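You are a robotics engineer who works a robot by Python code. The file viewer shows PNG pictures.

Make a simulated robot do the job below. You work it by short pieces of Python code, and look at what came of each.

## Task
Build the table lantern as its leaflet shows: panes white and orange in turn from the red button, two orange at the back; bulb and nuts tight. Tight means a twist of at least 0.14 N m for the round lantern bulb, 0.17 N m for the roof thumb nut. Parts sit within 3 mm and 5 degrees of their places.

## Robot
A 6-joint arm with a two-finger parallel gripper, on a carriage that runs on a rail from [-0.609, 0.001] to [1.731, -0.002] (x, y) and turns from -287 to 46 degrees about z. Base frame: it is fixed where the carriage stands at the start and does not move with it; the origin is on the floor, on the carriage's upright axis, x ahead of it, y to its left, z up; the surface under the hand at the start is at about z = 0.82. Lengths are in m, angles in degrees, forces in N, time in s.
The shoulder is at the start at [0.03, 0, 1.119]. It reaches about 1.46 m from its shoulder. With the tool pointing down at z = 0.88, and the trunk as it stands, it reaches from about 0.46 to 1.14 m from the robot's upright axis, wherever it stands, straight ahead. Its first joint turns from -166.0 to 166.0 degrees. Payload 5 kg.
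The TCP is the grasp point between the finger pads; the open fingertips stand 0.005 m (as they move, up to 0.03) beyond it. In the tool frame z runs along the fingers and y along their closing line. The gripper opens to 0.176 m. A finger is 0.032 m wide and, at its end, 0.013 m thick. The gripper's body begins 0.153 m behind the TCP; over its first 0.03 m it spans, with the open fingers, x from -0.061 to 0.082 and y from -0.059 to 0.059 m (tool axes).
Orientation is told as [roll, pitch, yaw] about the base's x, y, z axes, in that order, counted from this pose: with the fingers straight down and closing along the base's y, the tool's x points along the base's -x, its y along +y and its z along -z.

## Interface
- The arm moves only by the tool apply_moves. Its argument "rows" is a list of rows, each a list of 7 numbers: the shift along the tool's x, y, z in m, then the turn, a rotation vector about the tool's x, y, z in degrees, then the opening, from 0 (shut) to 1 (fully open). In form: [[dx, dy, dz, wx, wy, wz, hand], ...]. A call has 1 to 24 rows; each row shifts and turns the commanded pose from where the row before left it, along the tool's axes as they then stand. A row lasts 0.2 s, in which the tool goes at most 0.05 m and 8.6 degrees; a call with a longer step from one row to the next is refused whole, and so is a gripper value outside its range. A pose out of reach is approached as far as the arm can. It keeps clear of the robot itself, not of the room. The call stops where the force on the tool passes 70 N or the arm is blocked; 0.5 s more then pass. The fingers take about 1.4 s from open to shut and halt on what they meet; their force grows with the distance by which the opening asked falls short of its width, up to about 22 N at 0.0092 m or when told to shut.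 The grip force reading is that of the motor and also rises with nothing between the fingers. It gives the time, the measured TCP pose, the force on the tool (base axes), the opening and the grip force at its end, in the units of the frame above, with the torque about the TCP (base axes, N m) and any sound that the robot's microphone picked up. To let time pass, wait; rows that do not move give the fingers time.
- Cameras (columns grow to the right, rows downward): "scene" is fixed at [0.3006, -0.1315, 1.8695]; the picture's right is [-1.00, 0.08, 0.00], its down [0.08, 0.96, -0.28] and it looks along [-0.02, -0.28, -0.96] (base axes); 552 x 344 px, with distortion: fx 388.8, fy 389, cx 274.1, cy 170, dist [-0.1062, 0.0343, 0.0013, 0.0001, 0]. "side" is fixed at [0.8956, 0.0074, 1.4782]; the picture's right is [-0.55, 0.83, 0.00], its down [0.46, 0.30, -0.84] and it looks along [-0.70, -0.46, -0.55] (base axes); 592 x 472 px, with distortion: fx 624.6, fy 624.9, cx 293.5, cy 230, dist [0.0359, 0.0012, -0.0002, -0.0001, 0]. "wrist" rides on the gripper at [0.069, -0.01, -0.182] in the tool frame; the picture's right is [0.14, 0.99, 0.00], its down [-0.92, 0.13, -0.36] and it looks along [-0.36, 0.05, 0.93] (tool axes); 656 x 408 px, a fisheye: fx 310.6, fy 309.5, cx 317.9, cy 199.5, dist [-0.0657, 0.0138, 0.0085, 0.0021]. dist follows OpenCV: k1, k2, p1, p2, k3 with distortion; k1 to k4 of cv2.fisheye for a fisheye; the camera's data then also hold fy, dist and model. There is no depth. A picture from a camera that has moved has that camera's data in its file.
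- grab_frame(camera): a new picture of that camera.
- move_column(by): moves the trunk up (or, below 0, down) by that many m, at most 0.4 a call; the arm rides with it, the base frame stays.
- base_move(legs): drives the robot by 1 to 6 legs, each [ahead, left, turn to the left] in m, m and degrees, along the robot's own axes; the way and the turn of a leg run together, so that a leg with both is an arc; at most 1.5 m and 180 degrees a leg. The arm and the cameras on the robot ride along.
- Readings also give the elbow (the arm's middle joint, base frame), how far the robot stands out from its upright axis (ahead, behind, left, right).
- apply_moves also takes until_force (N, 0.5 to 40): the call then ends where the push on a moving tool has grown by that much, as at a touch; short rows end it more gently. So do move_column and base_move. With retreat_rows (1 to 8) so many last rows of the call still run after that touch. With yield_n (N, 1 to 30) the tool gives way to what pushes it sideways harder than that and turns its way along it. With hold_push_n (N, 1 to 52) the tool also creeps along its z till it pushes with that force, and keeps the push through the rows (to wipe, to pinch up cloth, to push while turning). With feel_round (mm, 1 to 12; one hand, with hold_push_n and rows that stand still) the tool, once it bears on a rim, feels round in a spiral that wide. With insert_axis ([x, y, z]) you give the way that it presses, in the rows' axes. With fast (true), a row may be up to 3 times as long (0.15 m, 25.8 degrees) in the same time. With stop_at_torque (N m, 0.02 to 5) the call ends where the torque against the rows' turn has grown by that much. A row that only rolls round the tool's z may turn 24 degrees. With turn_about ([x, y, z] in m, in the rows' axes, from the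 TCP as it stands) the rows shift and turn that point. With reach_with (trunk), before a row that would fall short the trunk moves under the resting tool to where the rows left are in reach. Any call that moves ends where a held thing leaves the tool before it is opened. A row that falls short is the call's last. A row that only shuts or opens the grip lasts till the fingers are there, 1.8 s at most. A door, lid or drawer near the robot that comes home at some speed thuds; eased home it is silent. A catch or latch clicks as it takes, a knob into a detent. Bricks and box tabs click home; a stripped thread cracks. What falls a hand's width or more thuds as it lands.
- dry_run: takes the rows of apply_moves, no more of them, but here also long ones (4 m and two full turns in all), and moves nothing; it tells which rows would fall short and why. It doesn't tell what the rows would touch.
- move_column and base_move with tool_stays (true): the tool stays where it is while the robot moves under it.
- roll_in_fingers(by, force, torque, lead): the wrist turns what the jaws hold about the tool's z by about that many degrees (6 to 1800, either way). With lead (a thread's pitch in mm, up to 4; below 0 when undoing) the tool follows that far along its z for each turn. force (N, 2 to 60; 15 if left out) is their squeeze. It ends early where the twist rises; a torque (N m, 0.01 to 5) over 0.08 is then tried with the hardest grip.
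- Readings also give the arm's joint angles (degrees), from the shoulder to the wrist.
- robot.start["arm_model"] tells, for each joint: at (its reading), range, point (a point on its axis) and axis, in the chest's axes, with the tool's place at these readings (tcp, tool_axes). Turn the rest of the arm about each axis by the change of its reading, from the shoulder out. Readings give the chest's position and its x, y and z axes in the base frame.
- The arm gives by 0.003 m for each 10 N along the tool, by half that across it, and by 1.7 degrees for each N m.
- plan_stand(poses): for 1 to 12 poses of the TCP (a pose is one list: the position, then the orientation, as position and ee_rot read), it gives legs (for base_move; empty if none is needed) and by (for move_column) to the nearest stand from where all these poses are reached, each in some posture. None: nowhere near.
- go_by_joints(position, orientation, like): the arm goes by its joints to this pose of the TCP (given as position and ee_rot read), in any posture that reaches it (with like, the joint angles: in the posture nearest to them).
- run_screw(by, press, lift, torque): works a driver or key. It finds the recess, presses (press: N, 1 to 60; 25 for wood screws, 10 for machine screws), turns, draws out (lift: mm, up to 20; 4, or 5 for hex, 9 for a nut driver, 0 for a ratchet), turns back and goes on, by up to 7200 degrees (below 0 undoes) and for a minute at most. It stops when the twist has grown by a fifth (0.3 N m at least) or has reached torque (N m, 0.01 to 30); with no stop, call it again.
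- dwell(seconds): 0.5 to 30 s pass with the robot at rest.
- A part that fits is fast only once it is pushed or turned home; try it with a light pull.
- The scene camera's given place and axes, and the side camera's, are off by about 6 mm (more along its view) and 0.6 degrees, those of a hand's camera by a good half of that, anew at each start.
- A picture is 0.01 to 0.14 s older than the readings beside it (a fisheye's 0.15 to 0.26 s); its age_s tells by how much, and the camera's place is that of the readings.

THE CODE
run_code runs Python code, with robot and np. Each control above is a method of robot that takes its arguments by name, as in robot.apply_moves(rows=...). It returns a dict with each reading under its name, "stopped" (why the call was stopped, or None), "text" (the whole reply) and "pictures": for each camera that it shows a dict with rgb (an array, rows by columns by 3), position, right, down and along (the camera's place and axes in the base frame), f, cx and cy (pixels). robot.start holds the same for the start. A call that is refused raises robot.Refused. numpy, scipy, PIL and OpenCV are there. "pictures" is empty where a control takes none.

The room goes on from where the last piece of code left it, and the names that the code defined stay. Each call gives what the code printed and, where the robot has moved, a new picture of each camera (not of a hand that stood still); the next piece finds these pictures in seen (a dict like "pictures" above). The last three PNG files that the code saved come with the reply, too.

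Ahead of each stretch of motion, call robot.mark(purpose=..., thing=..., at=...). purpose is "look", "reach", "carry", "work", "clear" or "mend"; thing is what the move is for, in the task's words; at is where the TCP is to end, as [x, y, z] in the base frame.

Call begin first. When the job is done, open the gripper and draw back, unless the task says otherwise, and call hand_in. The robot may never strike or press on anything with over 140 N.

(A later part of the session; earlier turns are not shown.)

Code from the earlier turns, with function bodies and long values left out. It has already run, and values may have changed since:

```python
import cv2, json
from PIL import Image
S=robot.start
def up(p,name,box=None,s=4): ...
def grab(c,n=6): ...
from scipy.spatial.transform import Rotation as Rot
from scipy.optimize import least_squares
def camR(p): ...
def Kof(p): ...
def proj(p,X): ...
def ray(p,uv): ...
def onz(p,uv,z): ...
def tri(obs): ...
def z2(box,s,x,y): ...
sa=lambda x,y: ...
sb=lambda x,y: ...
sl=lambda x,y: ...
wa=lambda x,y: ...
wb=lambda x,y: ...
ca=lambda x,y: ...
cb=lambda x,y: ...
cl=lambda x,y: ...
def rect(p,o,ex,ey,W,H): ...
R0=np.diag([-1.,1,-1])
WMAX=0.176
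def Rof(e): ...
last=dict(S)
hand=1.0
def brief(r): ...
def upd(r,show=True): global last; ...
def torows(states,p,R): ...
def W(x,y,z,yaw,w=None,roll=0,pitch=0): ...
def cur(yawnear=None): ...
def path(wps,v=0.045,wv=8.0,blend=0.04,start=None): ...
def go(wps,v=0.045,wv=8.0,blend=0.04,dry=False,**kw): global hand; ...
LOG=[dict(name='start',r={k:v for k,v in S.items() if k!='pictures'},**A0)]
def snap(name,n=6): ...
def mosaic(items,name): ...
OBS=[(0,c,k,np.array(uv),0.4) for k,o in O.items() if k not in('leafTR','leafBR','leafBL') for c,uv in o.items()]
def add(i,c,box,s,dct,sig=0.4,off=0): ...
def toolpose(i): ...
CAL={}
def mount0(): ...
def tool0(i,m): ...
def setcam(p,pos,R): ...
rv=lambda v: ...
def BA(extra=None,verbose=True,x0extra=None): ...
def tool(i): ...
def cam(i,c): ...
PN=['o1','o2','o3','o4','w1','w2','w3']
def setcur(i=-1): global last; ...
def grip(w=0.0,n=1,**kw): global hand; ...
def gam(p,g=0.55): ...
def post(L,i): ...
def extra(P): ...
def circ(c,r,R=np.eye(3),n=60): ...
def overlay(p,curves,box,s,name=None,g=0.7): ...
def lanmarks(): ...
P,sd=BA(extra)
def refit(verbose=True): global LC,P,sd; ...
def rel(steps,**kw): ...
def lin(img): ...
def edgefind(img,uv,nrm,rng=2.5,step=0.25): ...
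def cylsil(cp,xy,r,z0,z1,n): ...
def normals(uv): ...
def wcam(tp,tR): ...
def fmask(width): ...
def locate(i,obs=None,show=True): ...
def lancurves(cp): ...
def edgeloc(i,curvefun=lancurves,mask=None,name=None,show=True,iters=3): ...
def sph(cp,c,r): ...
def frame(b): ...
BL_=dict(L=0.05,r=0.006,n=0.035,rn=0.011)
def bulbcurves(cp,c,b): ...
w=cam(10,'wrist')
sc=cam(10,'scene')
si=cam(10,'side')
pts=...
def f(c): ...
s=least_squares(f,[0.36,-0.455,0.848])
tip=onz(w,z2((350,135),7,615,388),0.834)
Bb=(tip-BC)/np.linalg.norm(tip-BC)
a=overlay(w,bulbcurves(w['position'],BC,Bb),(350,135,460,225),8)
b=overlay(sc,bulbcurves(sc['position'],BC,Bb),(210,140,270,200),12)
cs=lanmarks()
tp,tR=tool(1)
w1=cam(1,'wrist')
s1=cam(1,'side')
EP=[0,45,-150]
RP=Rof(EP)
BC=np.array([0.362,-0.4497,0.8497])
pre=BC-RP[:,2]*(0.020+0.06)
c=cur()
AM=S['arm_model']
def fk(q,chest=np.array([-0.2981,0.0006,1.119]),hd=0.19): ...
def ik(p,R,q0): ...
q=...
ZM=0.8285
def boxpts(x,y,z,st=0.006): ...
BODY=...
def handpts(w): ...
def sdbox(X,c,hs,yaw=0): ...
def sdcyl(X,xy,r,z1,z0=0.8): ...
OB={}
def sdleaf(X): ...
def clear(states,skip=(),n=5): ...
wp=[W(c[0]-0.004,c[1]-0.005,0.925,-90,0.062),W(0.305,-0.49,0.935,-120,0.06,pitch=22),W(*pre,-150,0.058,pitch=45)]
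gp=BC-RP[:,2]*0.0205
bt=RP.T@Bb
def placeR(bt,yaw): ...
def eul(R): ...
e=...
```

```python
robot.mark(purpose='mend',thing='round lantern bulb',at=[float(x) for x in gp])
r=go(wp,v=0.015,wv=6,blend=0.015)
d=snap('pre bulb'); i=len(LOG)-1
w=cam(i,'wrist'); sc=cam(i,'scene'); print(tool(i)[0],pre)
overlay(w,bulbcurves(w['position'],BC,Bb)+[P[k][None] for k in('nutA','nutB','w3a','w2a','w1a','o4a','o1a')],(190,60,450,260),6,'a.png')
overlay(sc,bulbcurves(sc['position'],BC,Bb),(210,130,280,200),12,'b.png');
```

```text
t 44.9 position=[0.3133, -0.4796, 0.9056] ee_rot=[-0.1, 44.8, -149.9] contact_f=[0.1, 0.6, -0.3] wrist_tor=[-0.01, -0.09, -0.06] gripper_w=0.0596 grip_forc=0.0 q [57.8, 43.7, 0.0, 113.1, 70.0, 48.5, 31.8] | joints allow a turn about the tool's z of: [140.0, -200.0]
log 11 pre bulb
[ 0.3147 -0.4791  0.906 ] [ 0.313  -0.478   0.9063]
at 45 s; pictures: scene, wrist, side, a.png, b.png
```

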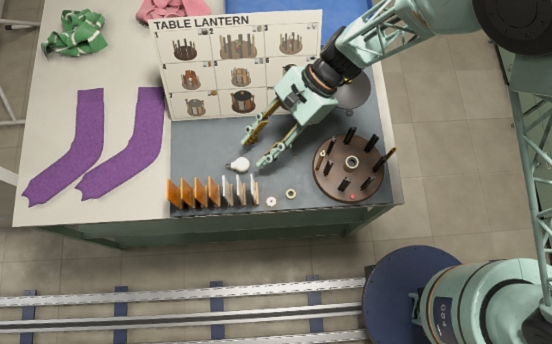

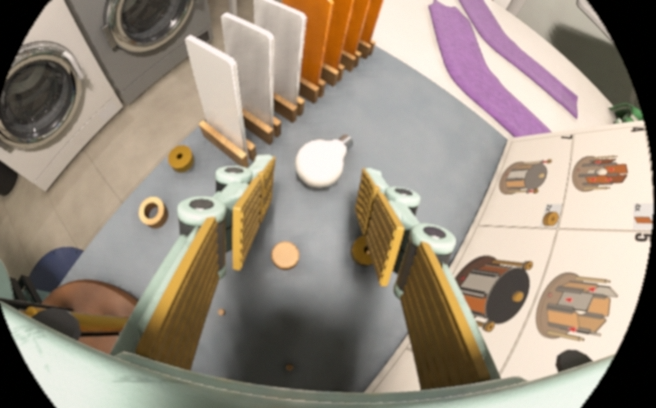

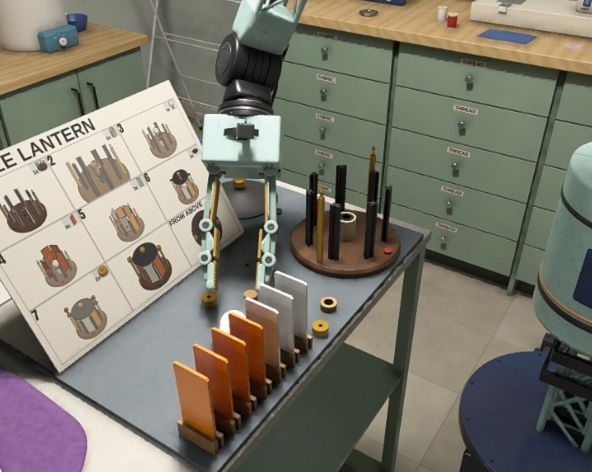

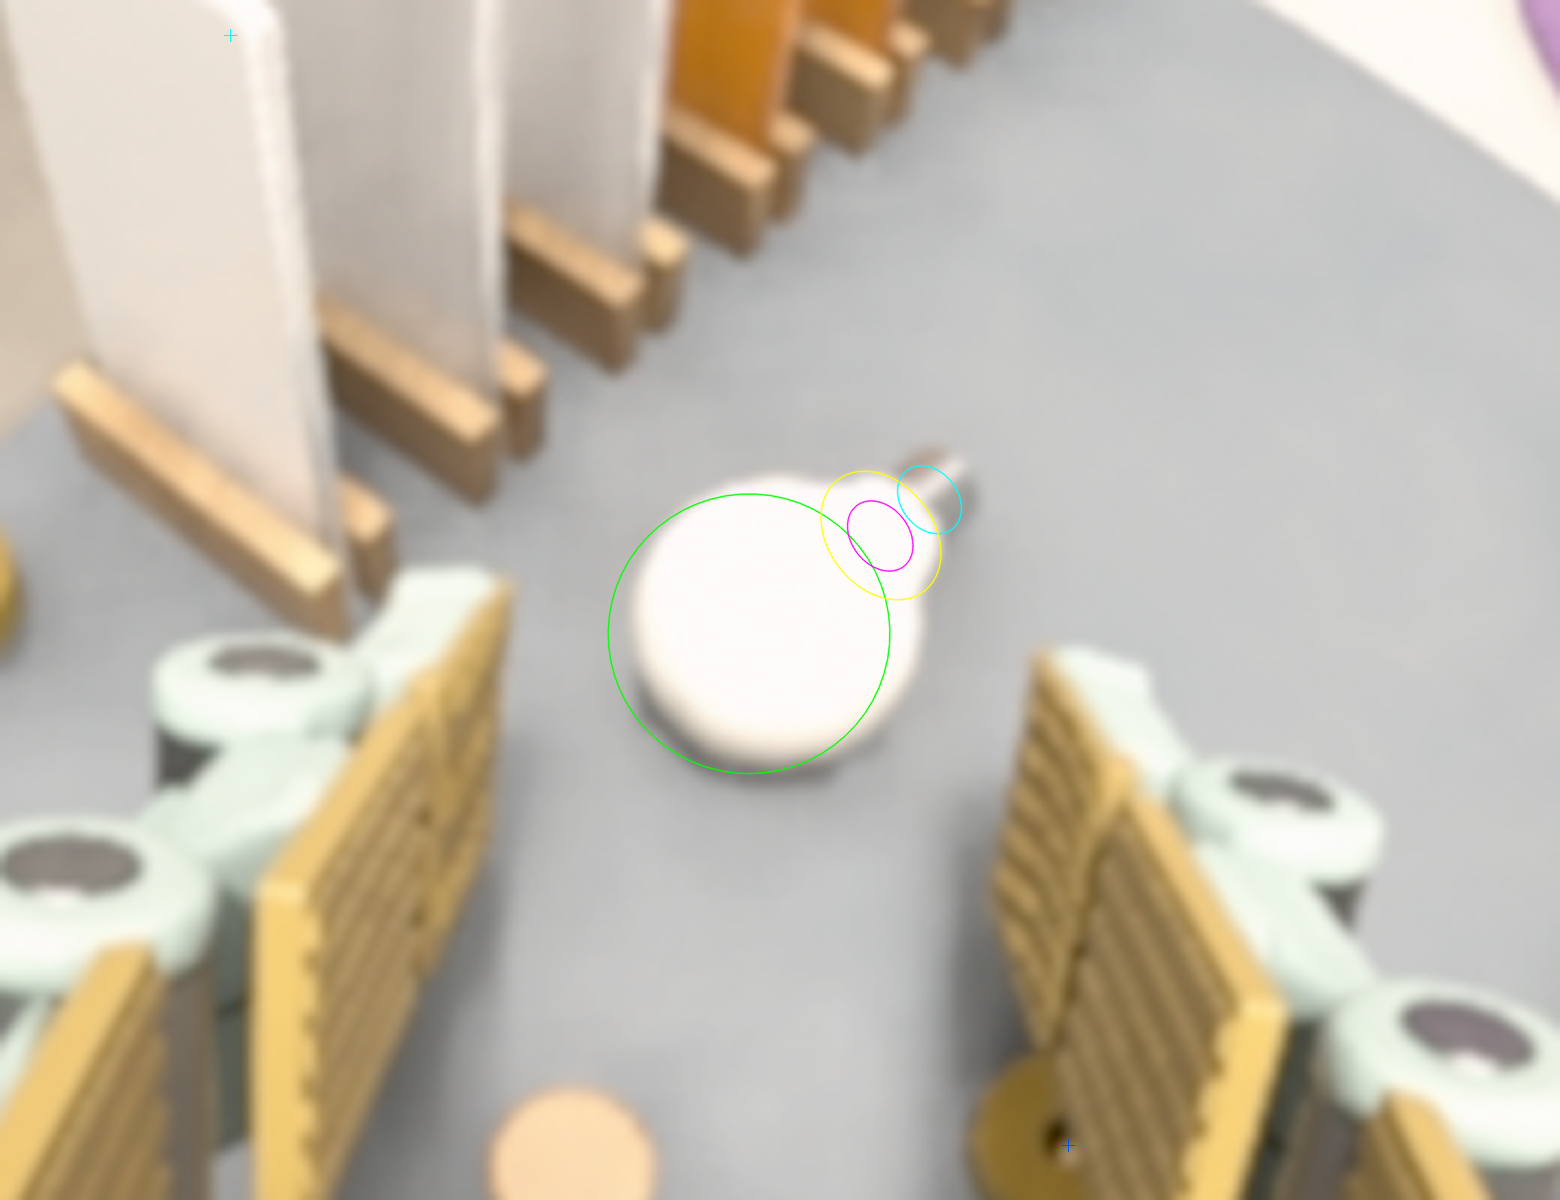

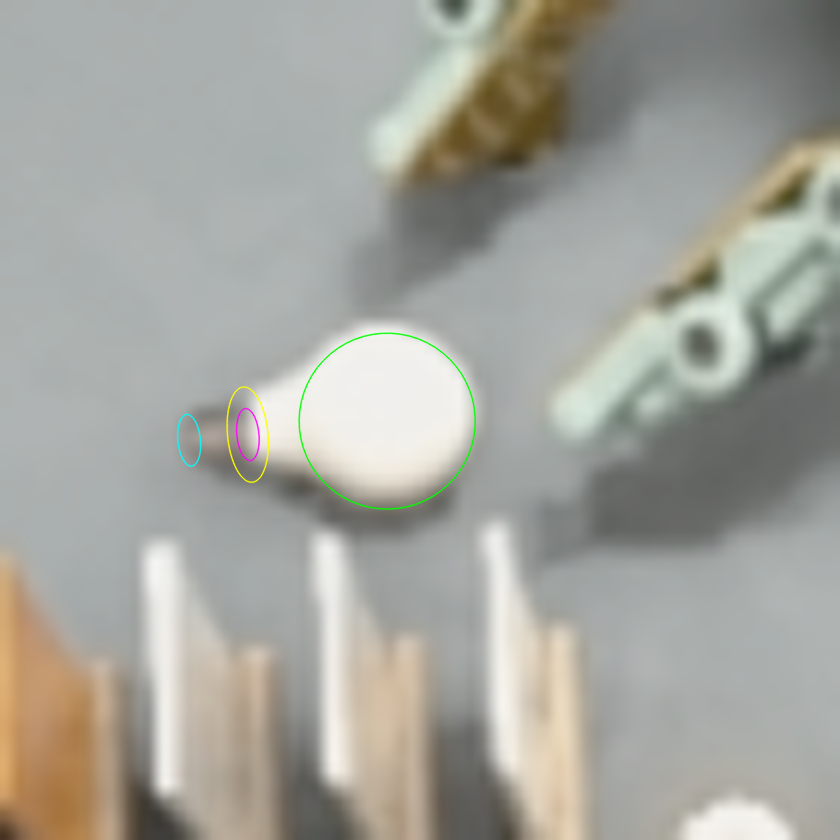

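```python
def tiles(i,names,c='wrist',h=16,s=10,name='a.png',g=0.9,cols=5):
    p=cam(i,c); ims=[]; info={}
    img=np.pad(gam(p,g),((h,h),(h,h),(0,0)))
    for k in names:
        uv=proj(p,P[k])[0]; u,v=np.round(uv).astype(int)
        if not(0<=u<p['rgb'].shape[1] and 0<=v<p['rgb'].shape[0]): continue
        a=cv2.resize(np.ascontiguousarray(img[v:v+2*h,u:u+2*h]),None,fx=s,fy=s,interpolation=cv2.INTER_CUBIC)
        cv2.putText(a,k,(4,18),0,0.6,(255,0,0),2); q=(uv-[u-h,v-h]+.5)*s-.5
        cv2.drawMarker(a,tuple(int(round(x)) for x in q),(0,255,0),cv2.MARKER_CROSS,8,1)
        n=len(ims); info[k]=((u-h,v-h),(n%cols*2*h*s,n//cols*2*h*s)); ims.append(a)
    while len(ims)%cols: ims.append(ims[0]*0)
    Image.fromarray(np.vstack([np.hstack(ims[j:j+cols]) for j in range(0,len(ims),cols)])).save(name)
    TI[(i,c)]=(info,s)
TI={}
def addt(i,dct,c='wrist',sig=0.4):
    info,s=TI[(i,c)]
    for k,(x,y) in dct.items(): b,o=info[k]; OBS.append((i,c,k,z2(b,s,x-o[0],y-o[1]),sig))
tiles(11,['nutA','nutB','ring','peg','pin','pin2','w3a','w3b','w2a','w2b'])
tiles(10,['w3a','w3b','w2a','w2b','w1a','w1b','o4a','o4b','ear1','knob'],name='b.png')
```

```text
at 45 s; pictures: a.png, b.png
```

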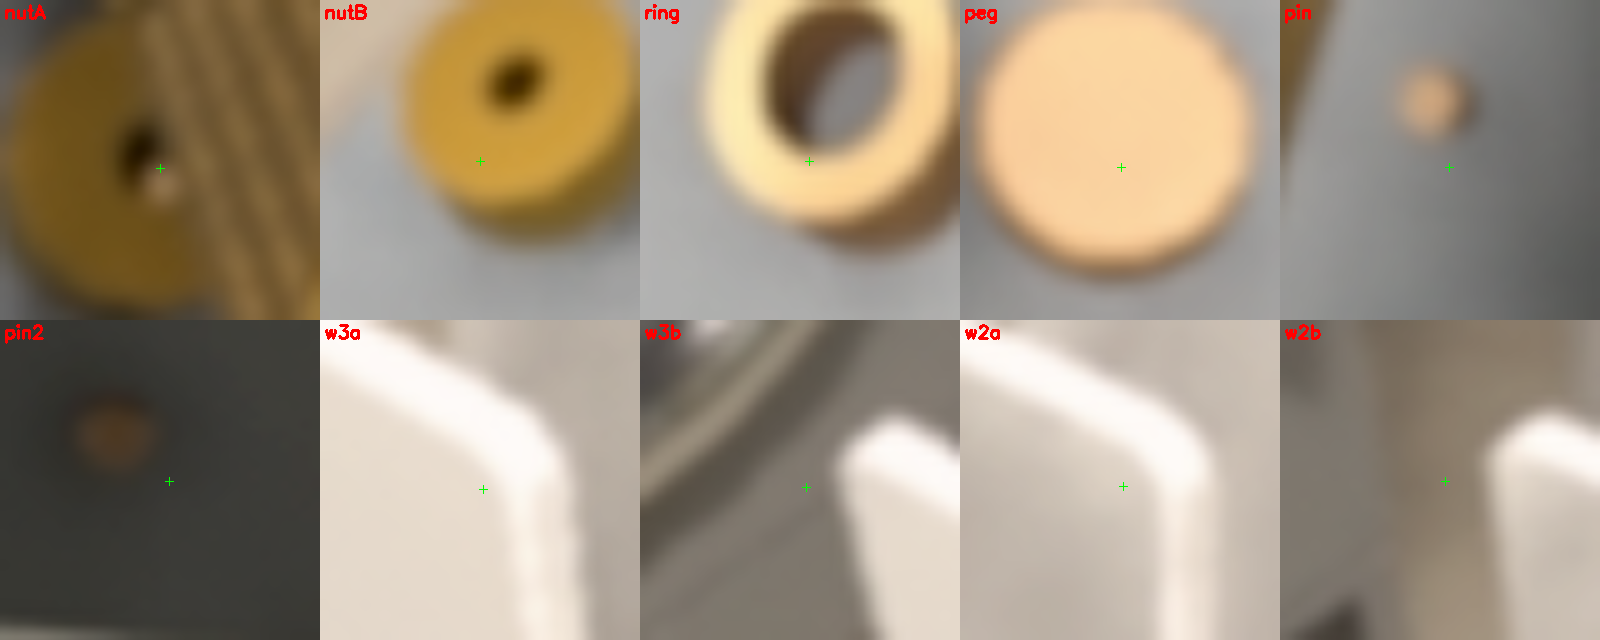

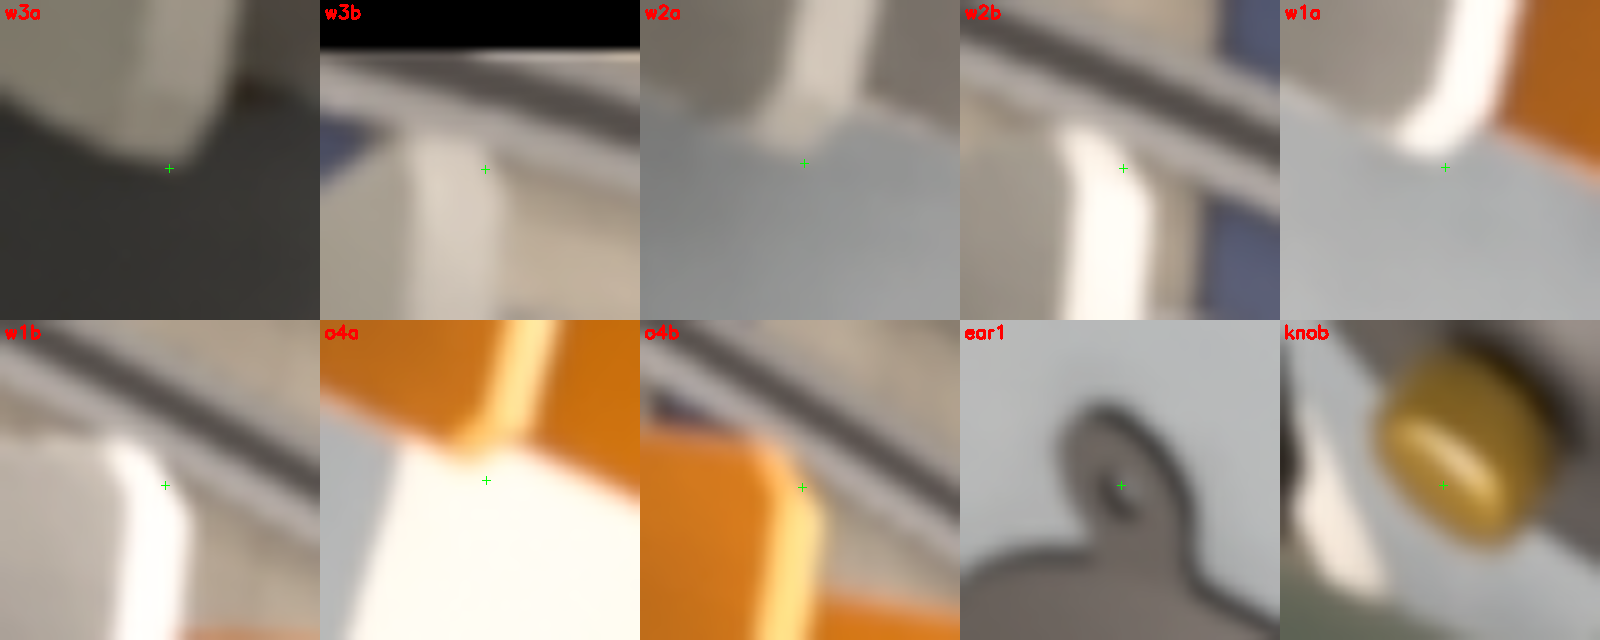

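```python
addt(11,dict(nutA=(150,165),nutB=(514,85),ring=(833,80),peg=(1115,130),pin=(1430,102),pin2=(117,438),w3a=(528,437),w3b=(870,445),w2a=(1172,437),w2b=(1520,443)))
def freefit(i,os):
    p0,Rr=tool0(i,CAL['m'])
    def f(x): return (proj(wcam(p0+Rr@x[:3],Rr@rv(x[3:])),[P[o[2]] for o in os])-[o[3] for o in os]).ravel()
    s=least_squares(f,np.zeros(6),x_scale=1e-3); print('tool-frame corr',s.x[:3]*1e3,np.degrees(s.x[3:]),np.round(s.fun,1))
freefit(11,[o for o in OBS if o[0]==11])
d=snap('pre bulb again')
for j in range(len(LOG)):
    p,R=toolpose(j); w=LOG[j]['wrist']; print(j,R.T@(w['position']-p),Rot.from_matrix(R.T@camR(w)).as_rotvec(degrees=True),w['age_s'])
tiles(12,['nutA','nutB','ring','peg','pin','pin2','w3a','w3b','w2a','w2b'])
tp,tR=tool(12)
def fingercurves(tp,tR,w):
    cs=[]
    for s_ in(1,-1):
        cs.append(tp+np.array([[.0157,s_*(w/2+.0005),-.012],[.0157,s_*(w/2+.0005),.029],[-.0157,s_*(w/2+.0005),.029],[-.0157,s_*(w/2+.0005),-.012]])@tR.T)
        for z in(-.0135,-.065): cs.append(circ(tp+tR@[.0164,s_*(w/2+.0187),z],.0065,tR[:,[1,2,0]]))
    return cs
overlay(cam(12,'side'),fingercurves(tp,tR,0.0596),(185,200,295,320),9,'b.png')
overlay(cam(12,'scene'),fingercurves(tp,tR,0.0596),(230,105,305,180),12,'c.png');
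```

```text
tool-frame corr [-1.6888  0.4143 -1.2697] [ 1.7558 -0.4721 -1.3407] [ 0.7 -0.8  0.6  0.8 -0.2 -0.2 -0.  -0.4 -0.7 -0.1 -0.1  0.4  0.   0.5 -0.1 -1.1  0.4  1.4 -0.7 -0.5]
log 12 pre bulb again
0 [ 0.0673 -0.0102 -0.1821] [-17.5215 -15.3342  81.0609] 0.213
1 [ 0.0682 -0.0102 -0.1833] [-17.5317 -15.2739  80.9928] 0.237
2 [ 0.0676 -0.0095 -0.183 ] [-17.5431 -15.2596  81.0209] 0.211
3 [ 0.0663 -0.0091 -0.1837] [-17.2237 -15.2006  81.0482] 0.217
4 [ 0.0693 -0.0088 -0.1836] [-17.4568 -15.1888  81.1321] 0.235
5 [ 0.0697 -0.0091 -0.1838] [-17.4731 -15.2233  81.1023] 0.226
6 [ 0.0695 -0.0083 -0.1828] [-17.3582 -15.2174  81.1318] 0.235
7 [ 0.0685 -0.0084 -0.1841] [-17.3855 -15.0505  80.9457] 0.239
8 [ 0.0679 -0.0094 -0.1828] [-17.3527 -15.2205  80.9588] 0.237
9 [ 0.0673 -0.0096 -0.1831] [-17.4592 -15.1567  81.0019] 0.241
10 [ 0.0673 -0.0096 -0.1831] [-17.4592 -15.1567  81.0019] 0.241
11 [ 0.0701 -0.0092 -0.1818] [-17.4687 -15.0663  81.1074] 0.23
12 [ 0.0701 -0.0092 -0.1818] [-17.4687 -15.0663  81.1074] 0.23
at 45 s; pictures: a.png, b.png, c.png
```

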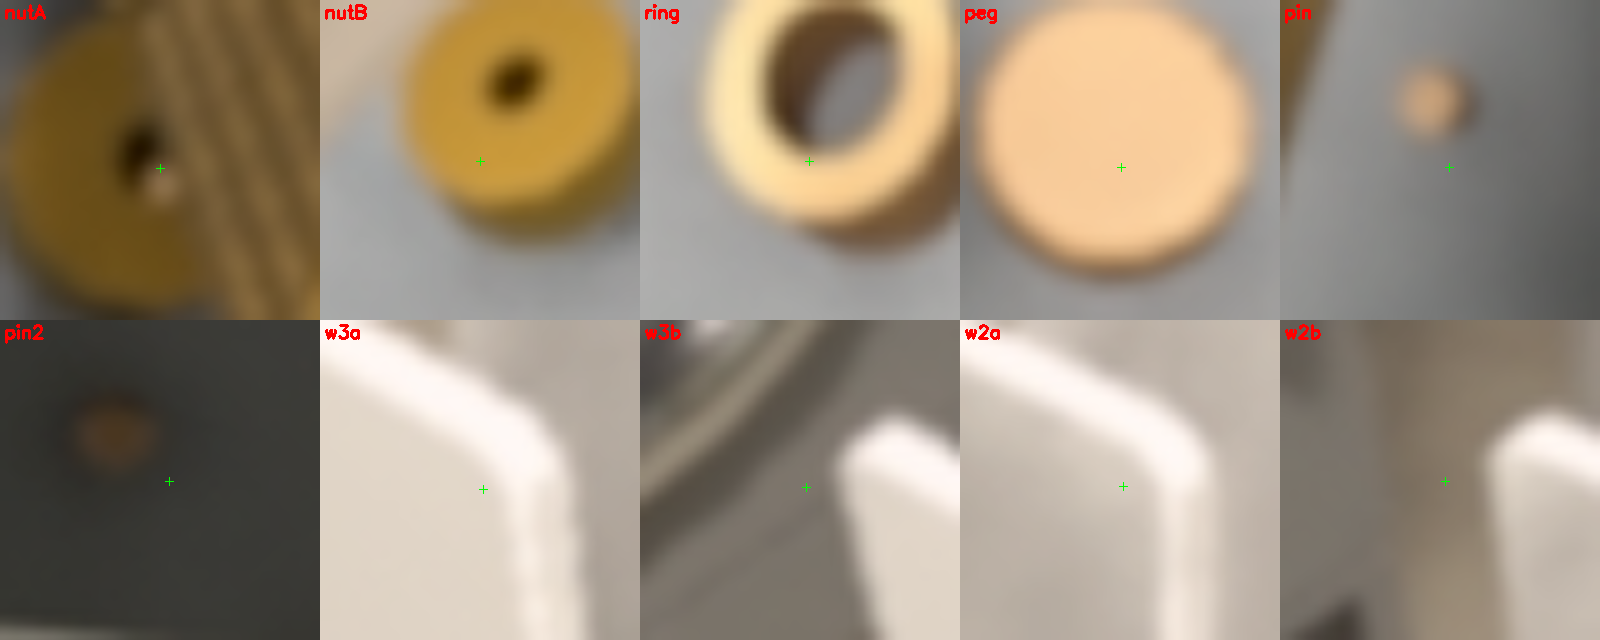

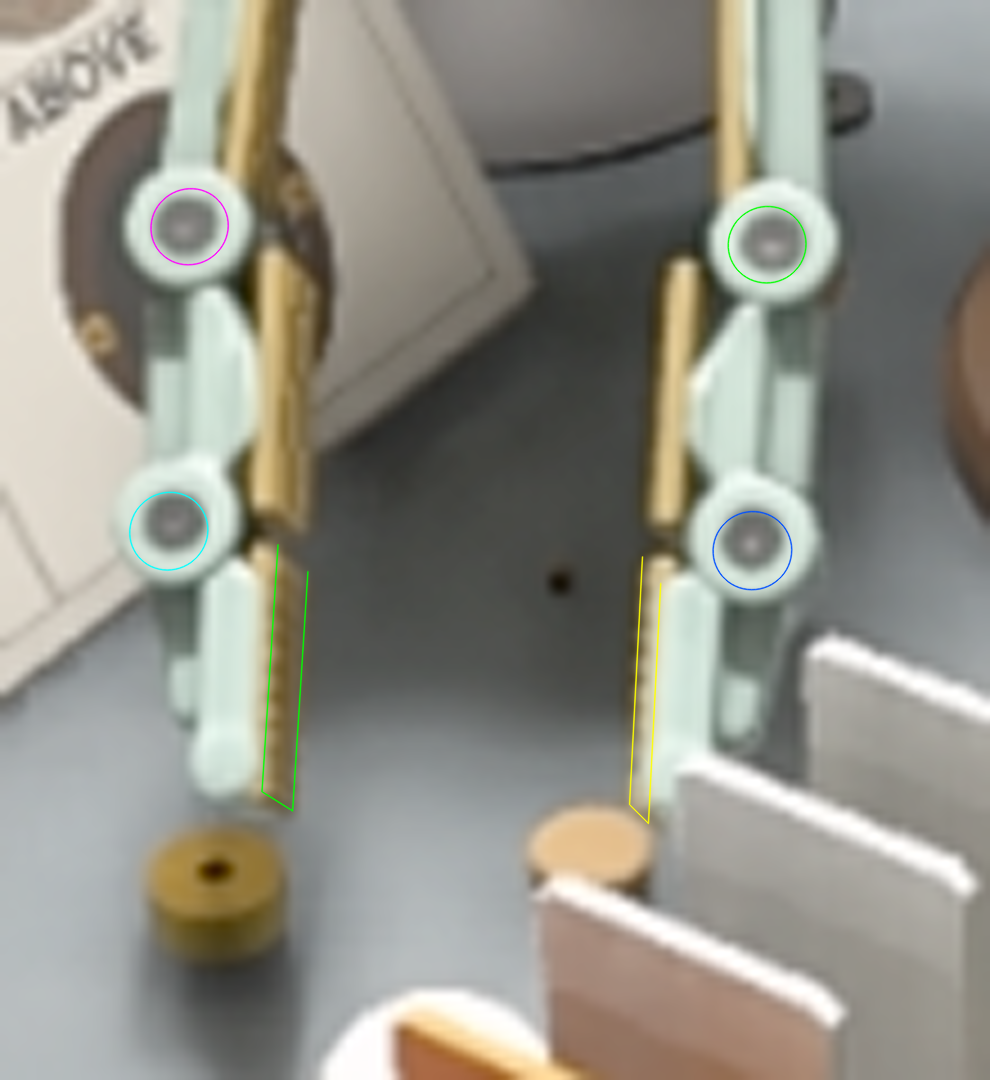

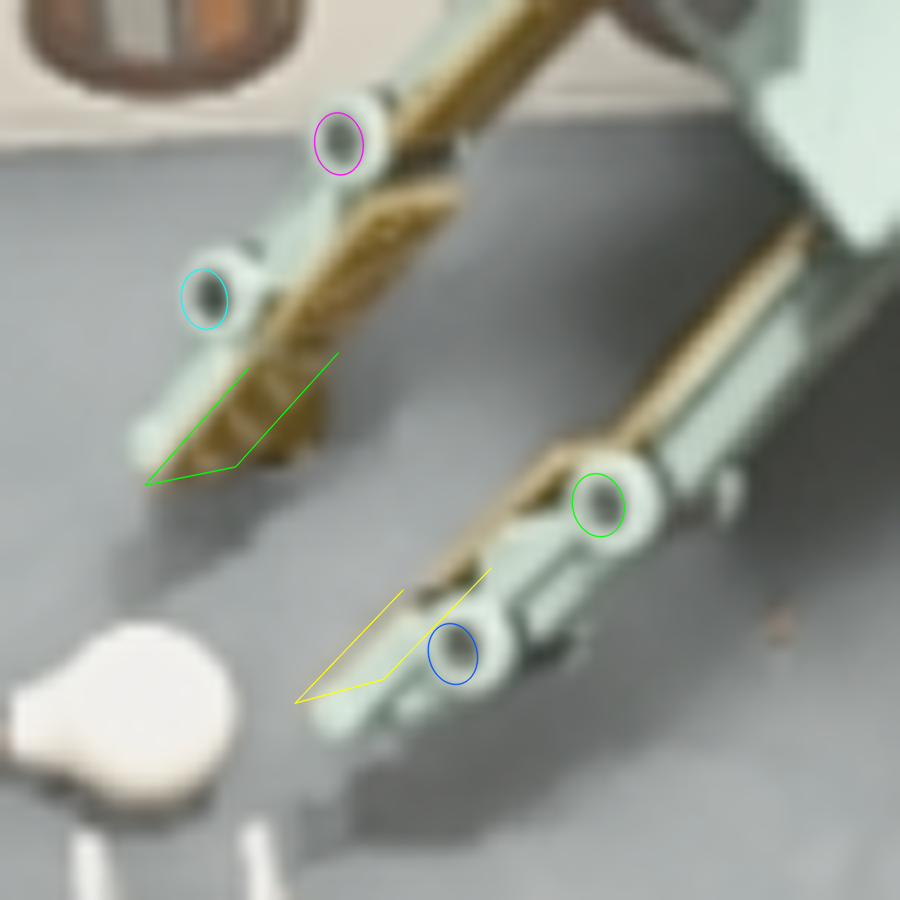

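```python
os11=[o for o in OBS if o[0]==11]; OBS[:]=[o for o in OBS if o[0]!=11]
p0,Rr=tool0(11,CAL['m']); x=np.r_[np.array([-1.6888,0.4143,-1.2697])/1e3,np.radians([1.7558,-0.4721,-1.3407])]
w=wcam(p0+Rr@x[:3],Rr@rv(x[3:])); sc=cam(11,'scene')
BC,e=tri([(w,z2((190,60),6,775,622)),(sc,z2((210,130),12,388,415))]); print(BC,e)
BC=onz(w,z2((190,60),6,775,622),0.8497); print(BC)
tip=onz(w,z2((190,60),6,942,484),0.835); Bb=(tip-BC); print(tip,np.linalg.norm(Bb)); Bb/=np.linalg.norm(Bb); print(Bb)
def go(wps,v=0.04,wv=7.0,blend=0.04,still=2,**kw):
    global hand
    st=path(wps,v,wv,blend); c=cur()
    rows=torows(st,c[:3],Rof(c[3:6])); rows+=[[0,0,0,0,0,0,rows[-1][6]]]*still
    for i in range(0,len(rows),24):
        r=upd(robot.apply_moves(rows=rows[i:i+24],**kw)); hand=rows[min(i+23,len(rows)-1)][6]
        if r['stopped']: break
    return r
setcur(12)
gp=BC-RP[:,2]*0.0205; print(gp)
clear(path([W(*gp,-150,0.058,pitch=45)],0.01))
r=go([W(*gp,-150,0.058,pitch=45)],v=0.01)
d=snap('at lying bulb'); i=len(LOG)-1
w=cam(i,'wrist'); tp,tR=tool(i); print(tR.T@(BC-tp))
BL_.update(L=0.049,r=0.0055,n=0.031,rn=0.0105)
overlay(w,bulbcurves(w['position'],BC,Bb)+[sph(w['position'],tp+tR@[0,0,0.0205],0.02)],(240,120,400,260),8,'a.png');
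```

```text
[ 0.3619 -0.4512  0.8499] [array([-0.3,  0.1]), array([-0.1, -0.1])]
[ 0.3622 -0.4513  0.8497]
[ 0.4075 -0.4518  0.835 ] 0.04763865596130325
[ 0.9511 -0.0107 -0.3086]
tool [   0.3147   -0.4791    0.906    -0.0264   44.8861 -149.9205    0.3295]
[ 0.3497 -0.4585  0.8642]
clear(mm): [('mat', 4, 7), ('rackw2', 9, 7), ('w3', 11, 7), ('rackw3', 12, 7), ('w2', 14, 7)] of 8
t 46.9 position=[0.3491, -0.4577, 0.8642] ee_rot=[0.2, 45.3, -149.7] contact_f=[-0.2, 0.7, -0.5] wrist_tor=[-0.01, 0.04, -0.02] gripper_w=0.0596 grip_forc=0.0 q [54.6, 47.3, 0.0, 112.9, 76.2, 46.8, 27.4] | mean force: [-0.49, -0.05, -0.31] joints allow a turn about the tool's z of: [140.0, -200.0]
log 13 at lying bulb
[-0.0012  0.0006  0.0206]
at 47 s; pictures: scene, wrist, side, a.png
```

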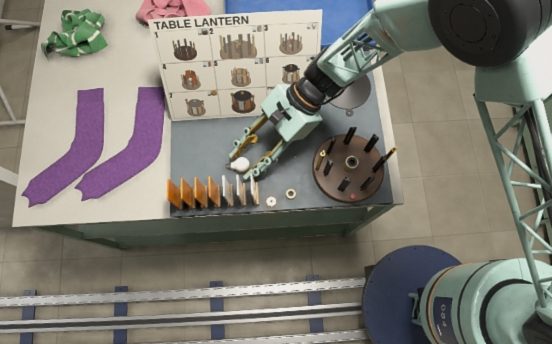

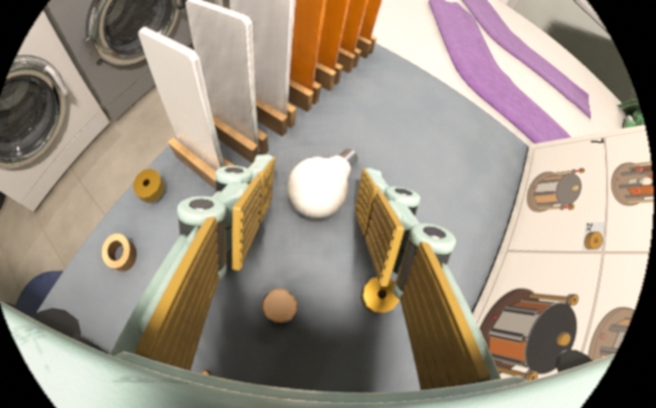

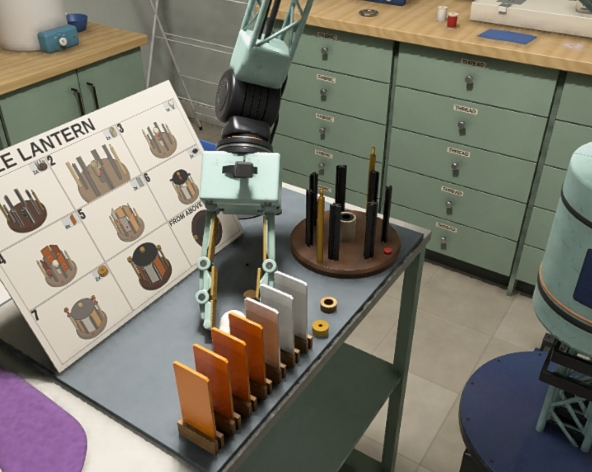

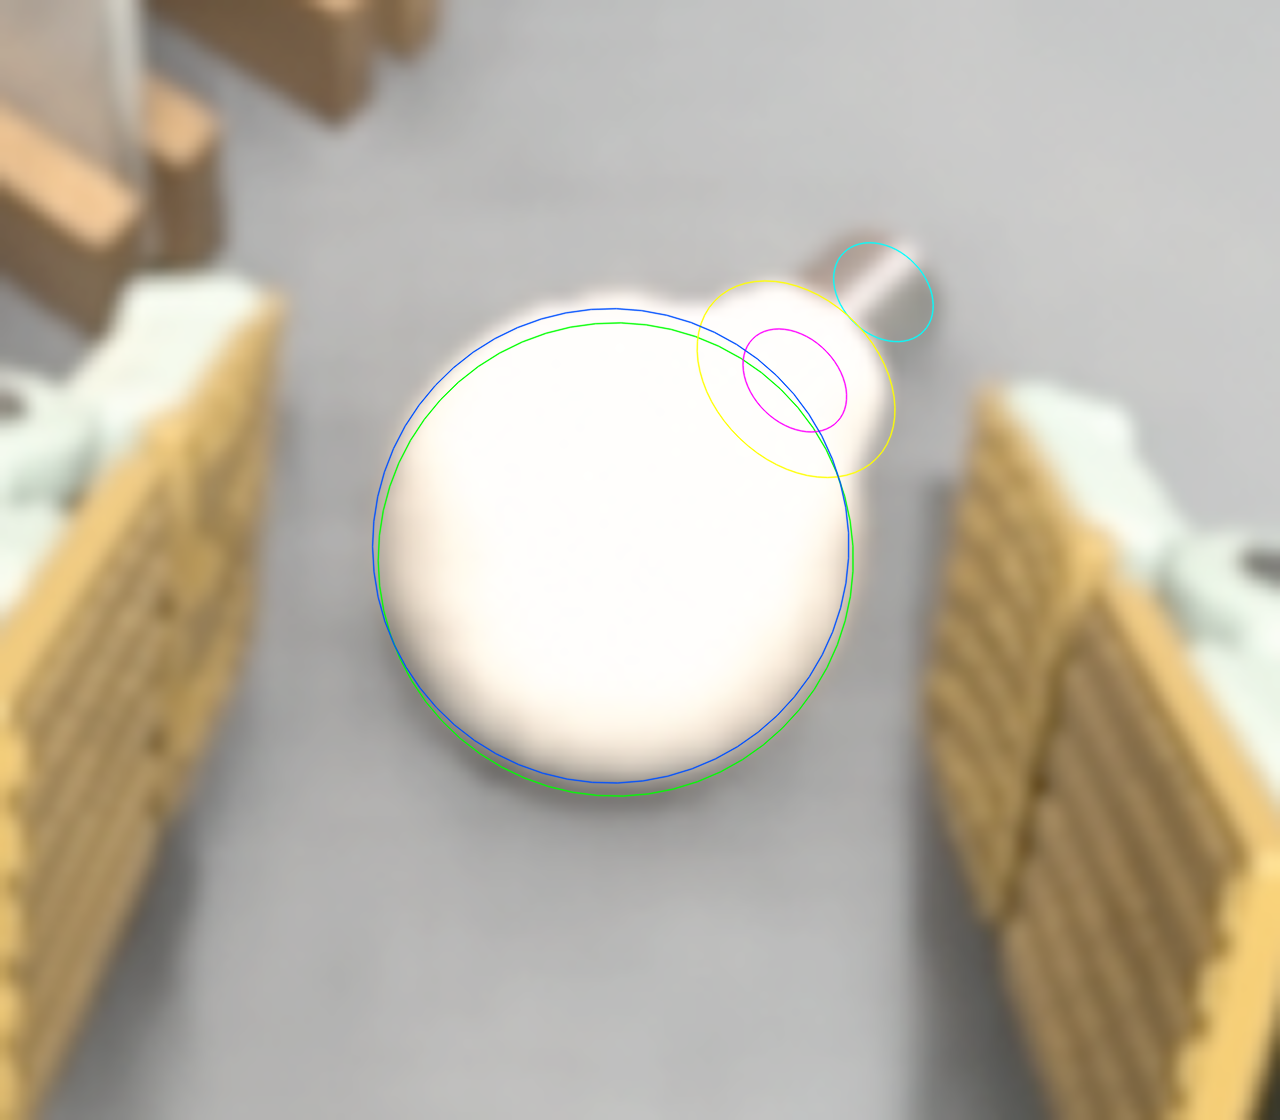

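```python
r=grip(0.034,3)
d=snap('bulb gripped slanted'); i=len(LOG)-1
w=cam(i,'wrist'); tp,tR=tool(i)
ct=tR.T@(BC-tp); ct[1]=0; bt=tR.T@Bb; print(ct,bt)
overlay(w,bulbcurves(w['position'],tp+tR@ct,tR@bt),(240,120,400,260),8,'a.png');
Rr=placeR(bt,-180); e=eul(Rr); hov=np.r_[P['ring'][:2],0.842+0.049+0.014]-Rr@ct
c=cur(); b1=c[:3]-RP[:,2]*0.03+[0,-0.004,0.025]
wp=[np.r_[b1,c[3:]],np.r_[0.275,-0.46,0.95,(c[3:6]*0.2+e*0.8),hand],np.r_[hov+[0,0,0.025],e,hand],np.r_[hov,e,hand]]
st=path(wp,0.02,6,0.025); clear(st)
q=last['joint angles']
for s_ in st: q=ik(s_[:3],Rof(s_[3:6]),q); print(np.round(q),s_[:3]+Rof(s_[3:6])@(ct+bt*0.049))
```

```text
t 48.1 position=[0.3491, -0.4577, 0.8641] ee_rot=[0.2, 45.3, -149.7] contact_f=[-0.6, -0.6, 0.3] wrist_tor=[0.05, 0.0, -0.03] gripper_w=0.04 grip_forc=11.2 q [54.6, 47.3, 0.0, 112.9, 76.2, 46.7, 27.4] | mean force: [-0.05, -0.01, -0.15] joints allow a turn about the tool's z of: [140.0, -200.0]
log 14 bulb gripped slanted
[-0.0011  0.      0.0206] [0.3546 0.4866 0.7984]
clear(mm): [('mat', 10, 0), ('w3', 22, 0), ('rackw2', 22, 0), ('w2', 23, 0), ('rackw3', 24, 0)] of 19
[ 55.  47.   0. 113.  76.  47.  28.] [ 0.4049 -0.4535  0.8408]
[ 56.  46.  -0. 113.  74.  47.  29.] [ 0.3993 -0.458   0.8548]
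[ 56.  44.   0. 113.  70.  47.  35.] [ 0.3895 -0.4627  0.8696]
[ 54.  42.   0. 112.  62.  44.  44.] [ 0.3784 -0.4643  0.8745]
[ 53.  40.   0. 110.  54.  43.  55.] [ 0.3683 -0.4647  0.8758]
[ 52.  40.  -0. 109.  45.  43.  66.] [ 0.3584 -0.4645  0.8757]
[ 50.  39.   0. 107.  37.  44.  77.] [ 0.3483 -0.4639  0.8754]
[ 49.  39.  -0. 104.  30.  46.  87.] [ 0.3378 -0.4632  0.8755]
[ 48.  40.   0. 102.  23.  50.  96.] [ 0.327  -0.4622  0.8761]
[ 47.  40.   0. 100.  18.  54. 104.] [ 0.3159 -0.4606  0.8772]
[ 46.  41.  -0.  97.  14.  59. 110.] [ 0.3044 -0.4577  0.8787]
[ 45.  43.  -0.  95.  11.  64. 116.] [ 0.2924 -0.4528  0.8805]
[ 44.  44.   0.  93.   9.  69. 122.] [ 0.2796 -0.4439  0.8824]
[ 43.  44.   0.  92.   8.  72. 126.] [ 0.267  -0.4264  0.8828]
[ 42.  45.   0.  93.   8.  73. 129.] [ 0.257  -0.4069  0.882 ]
[ 41.  45.  -0.  94.   8.  74. 132.] [ 0.2471 -0.3874  0.8814]
[ 41.  45.  -0.  95.   8.  75. 134.] [ 0.2376 -0.3683  0.8775]
[ 41.  46.  -0.  96.   8.  75. 135.] [ 0.2349 -0.3629  0.8639]
[ 41.  47.   0.  96.   8.  74. 135.] [ 0.2349 -0.3629  0.856 ]
at 48 s; pictures: scene, wrist, side, a.png
```

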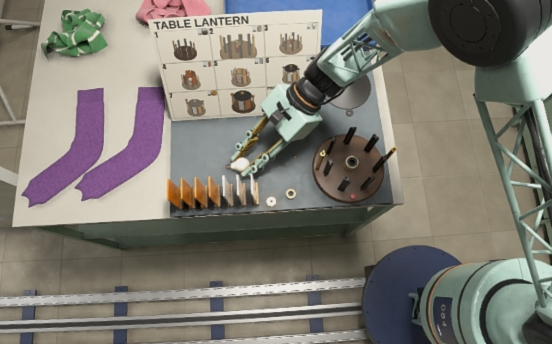

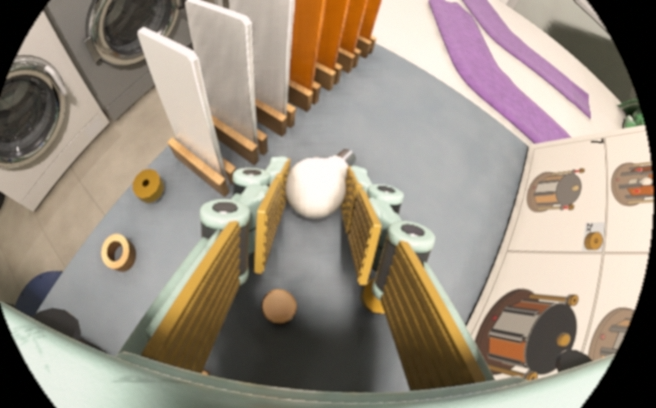

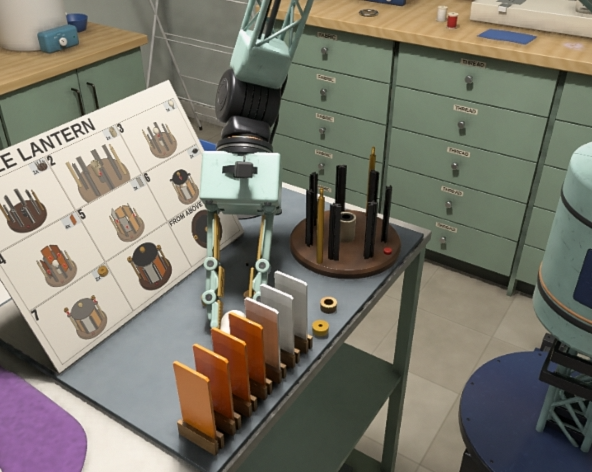

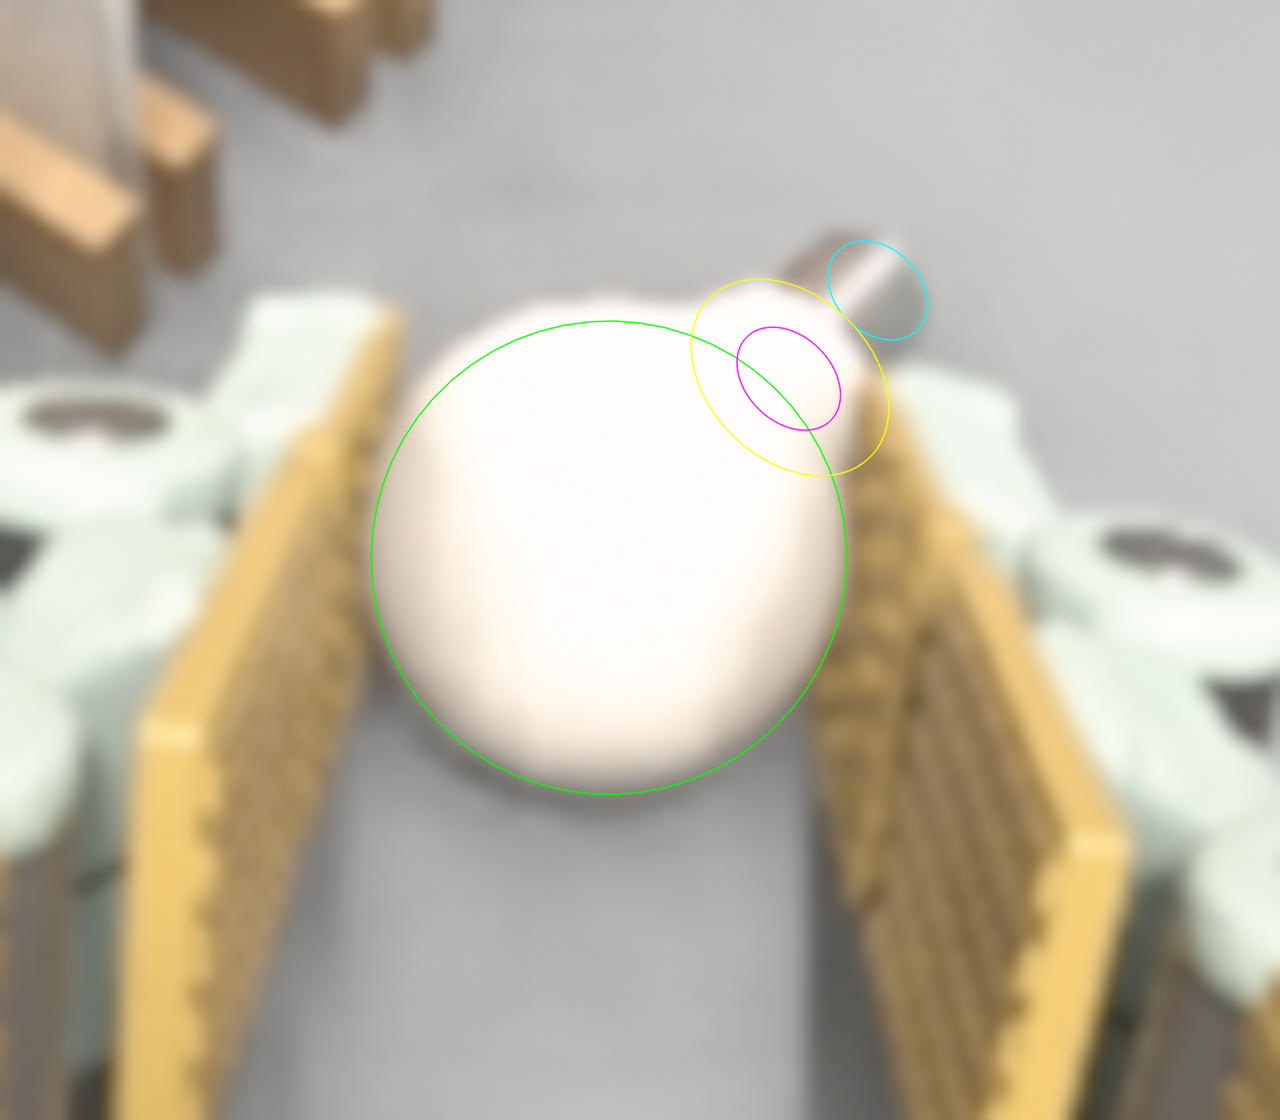

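```python
robot.mark(purpose='mend',thing='round lantern bulb',at=[float(x) for x in hov-[0,0,0.027]])
r=go(wp,v=0.02,wv=5,blend=0.025)
d=snap('bulb over ring'); i=len(LOG)-1
w=cam(i,'wrist'); si=cam(i,'side'); sc=cam(i,'scene'); tp,tR=tool(i); print(tp,hov)
ringc=[circ(P['ring'],0.0075),circ(P['ring'],0.014)]
overlay(w,bulbcurves(w['position'],tp+tR@ct,tR@bt)+ringc,(260,100,420,240),8,'a.png');
a=overlay(si,bulbcurves(si['position'],tp+tR@ct,tR@bt)+ringc,(295,245,365,325),12)
b=overlay(sc,bulbcurves(sc['position'],tp+tR@ct,tR@bt)+ringc,(270,165,315,213),20)
Image.fromarray(np.hstack([a,b])).save('b.png')
```

```text
t 52.9 position=[0.2434, -0.3718, 0.922] ee_rot=[-31.6, -20.9, -174.1] contact_f=[0.1, -0.5, -0.2] wrist_tor=[0.01, -0.01, 0.0] gripper_w=0.04 grip_forc=11.2 q [40.7, 46.7, 0.0, 95.6, 8.5, 74.3, 134.5] | mean force: [-0.24, 0.01, -0.63] joints allow a turn about the tool's z of: [30.0, -300.0]
log 15 bulb over ring
[ 0.2435 -0.3723  0.9222] [ 0.2432 -0.3728  0.921 ]
at 53 s; pictures: scene, wrist, side, a.png, b.png
```

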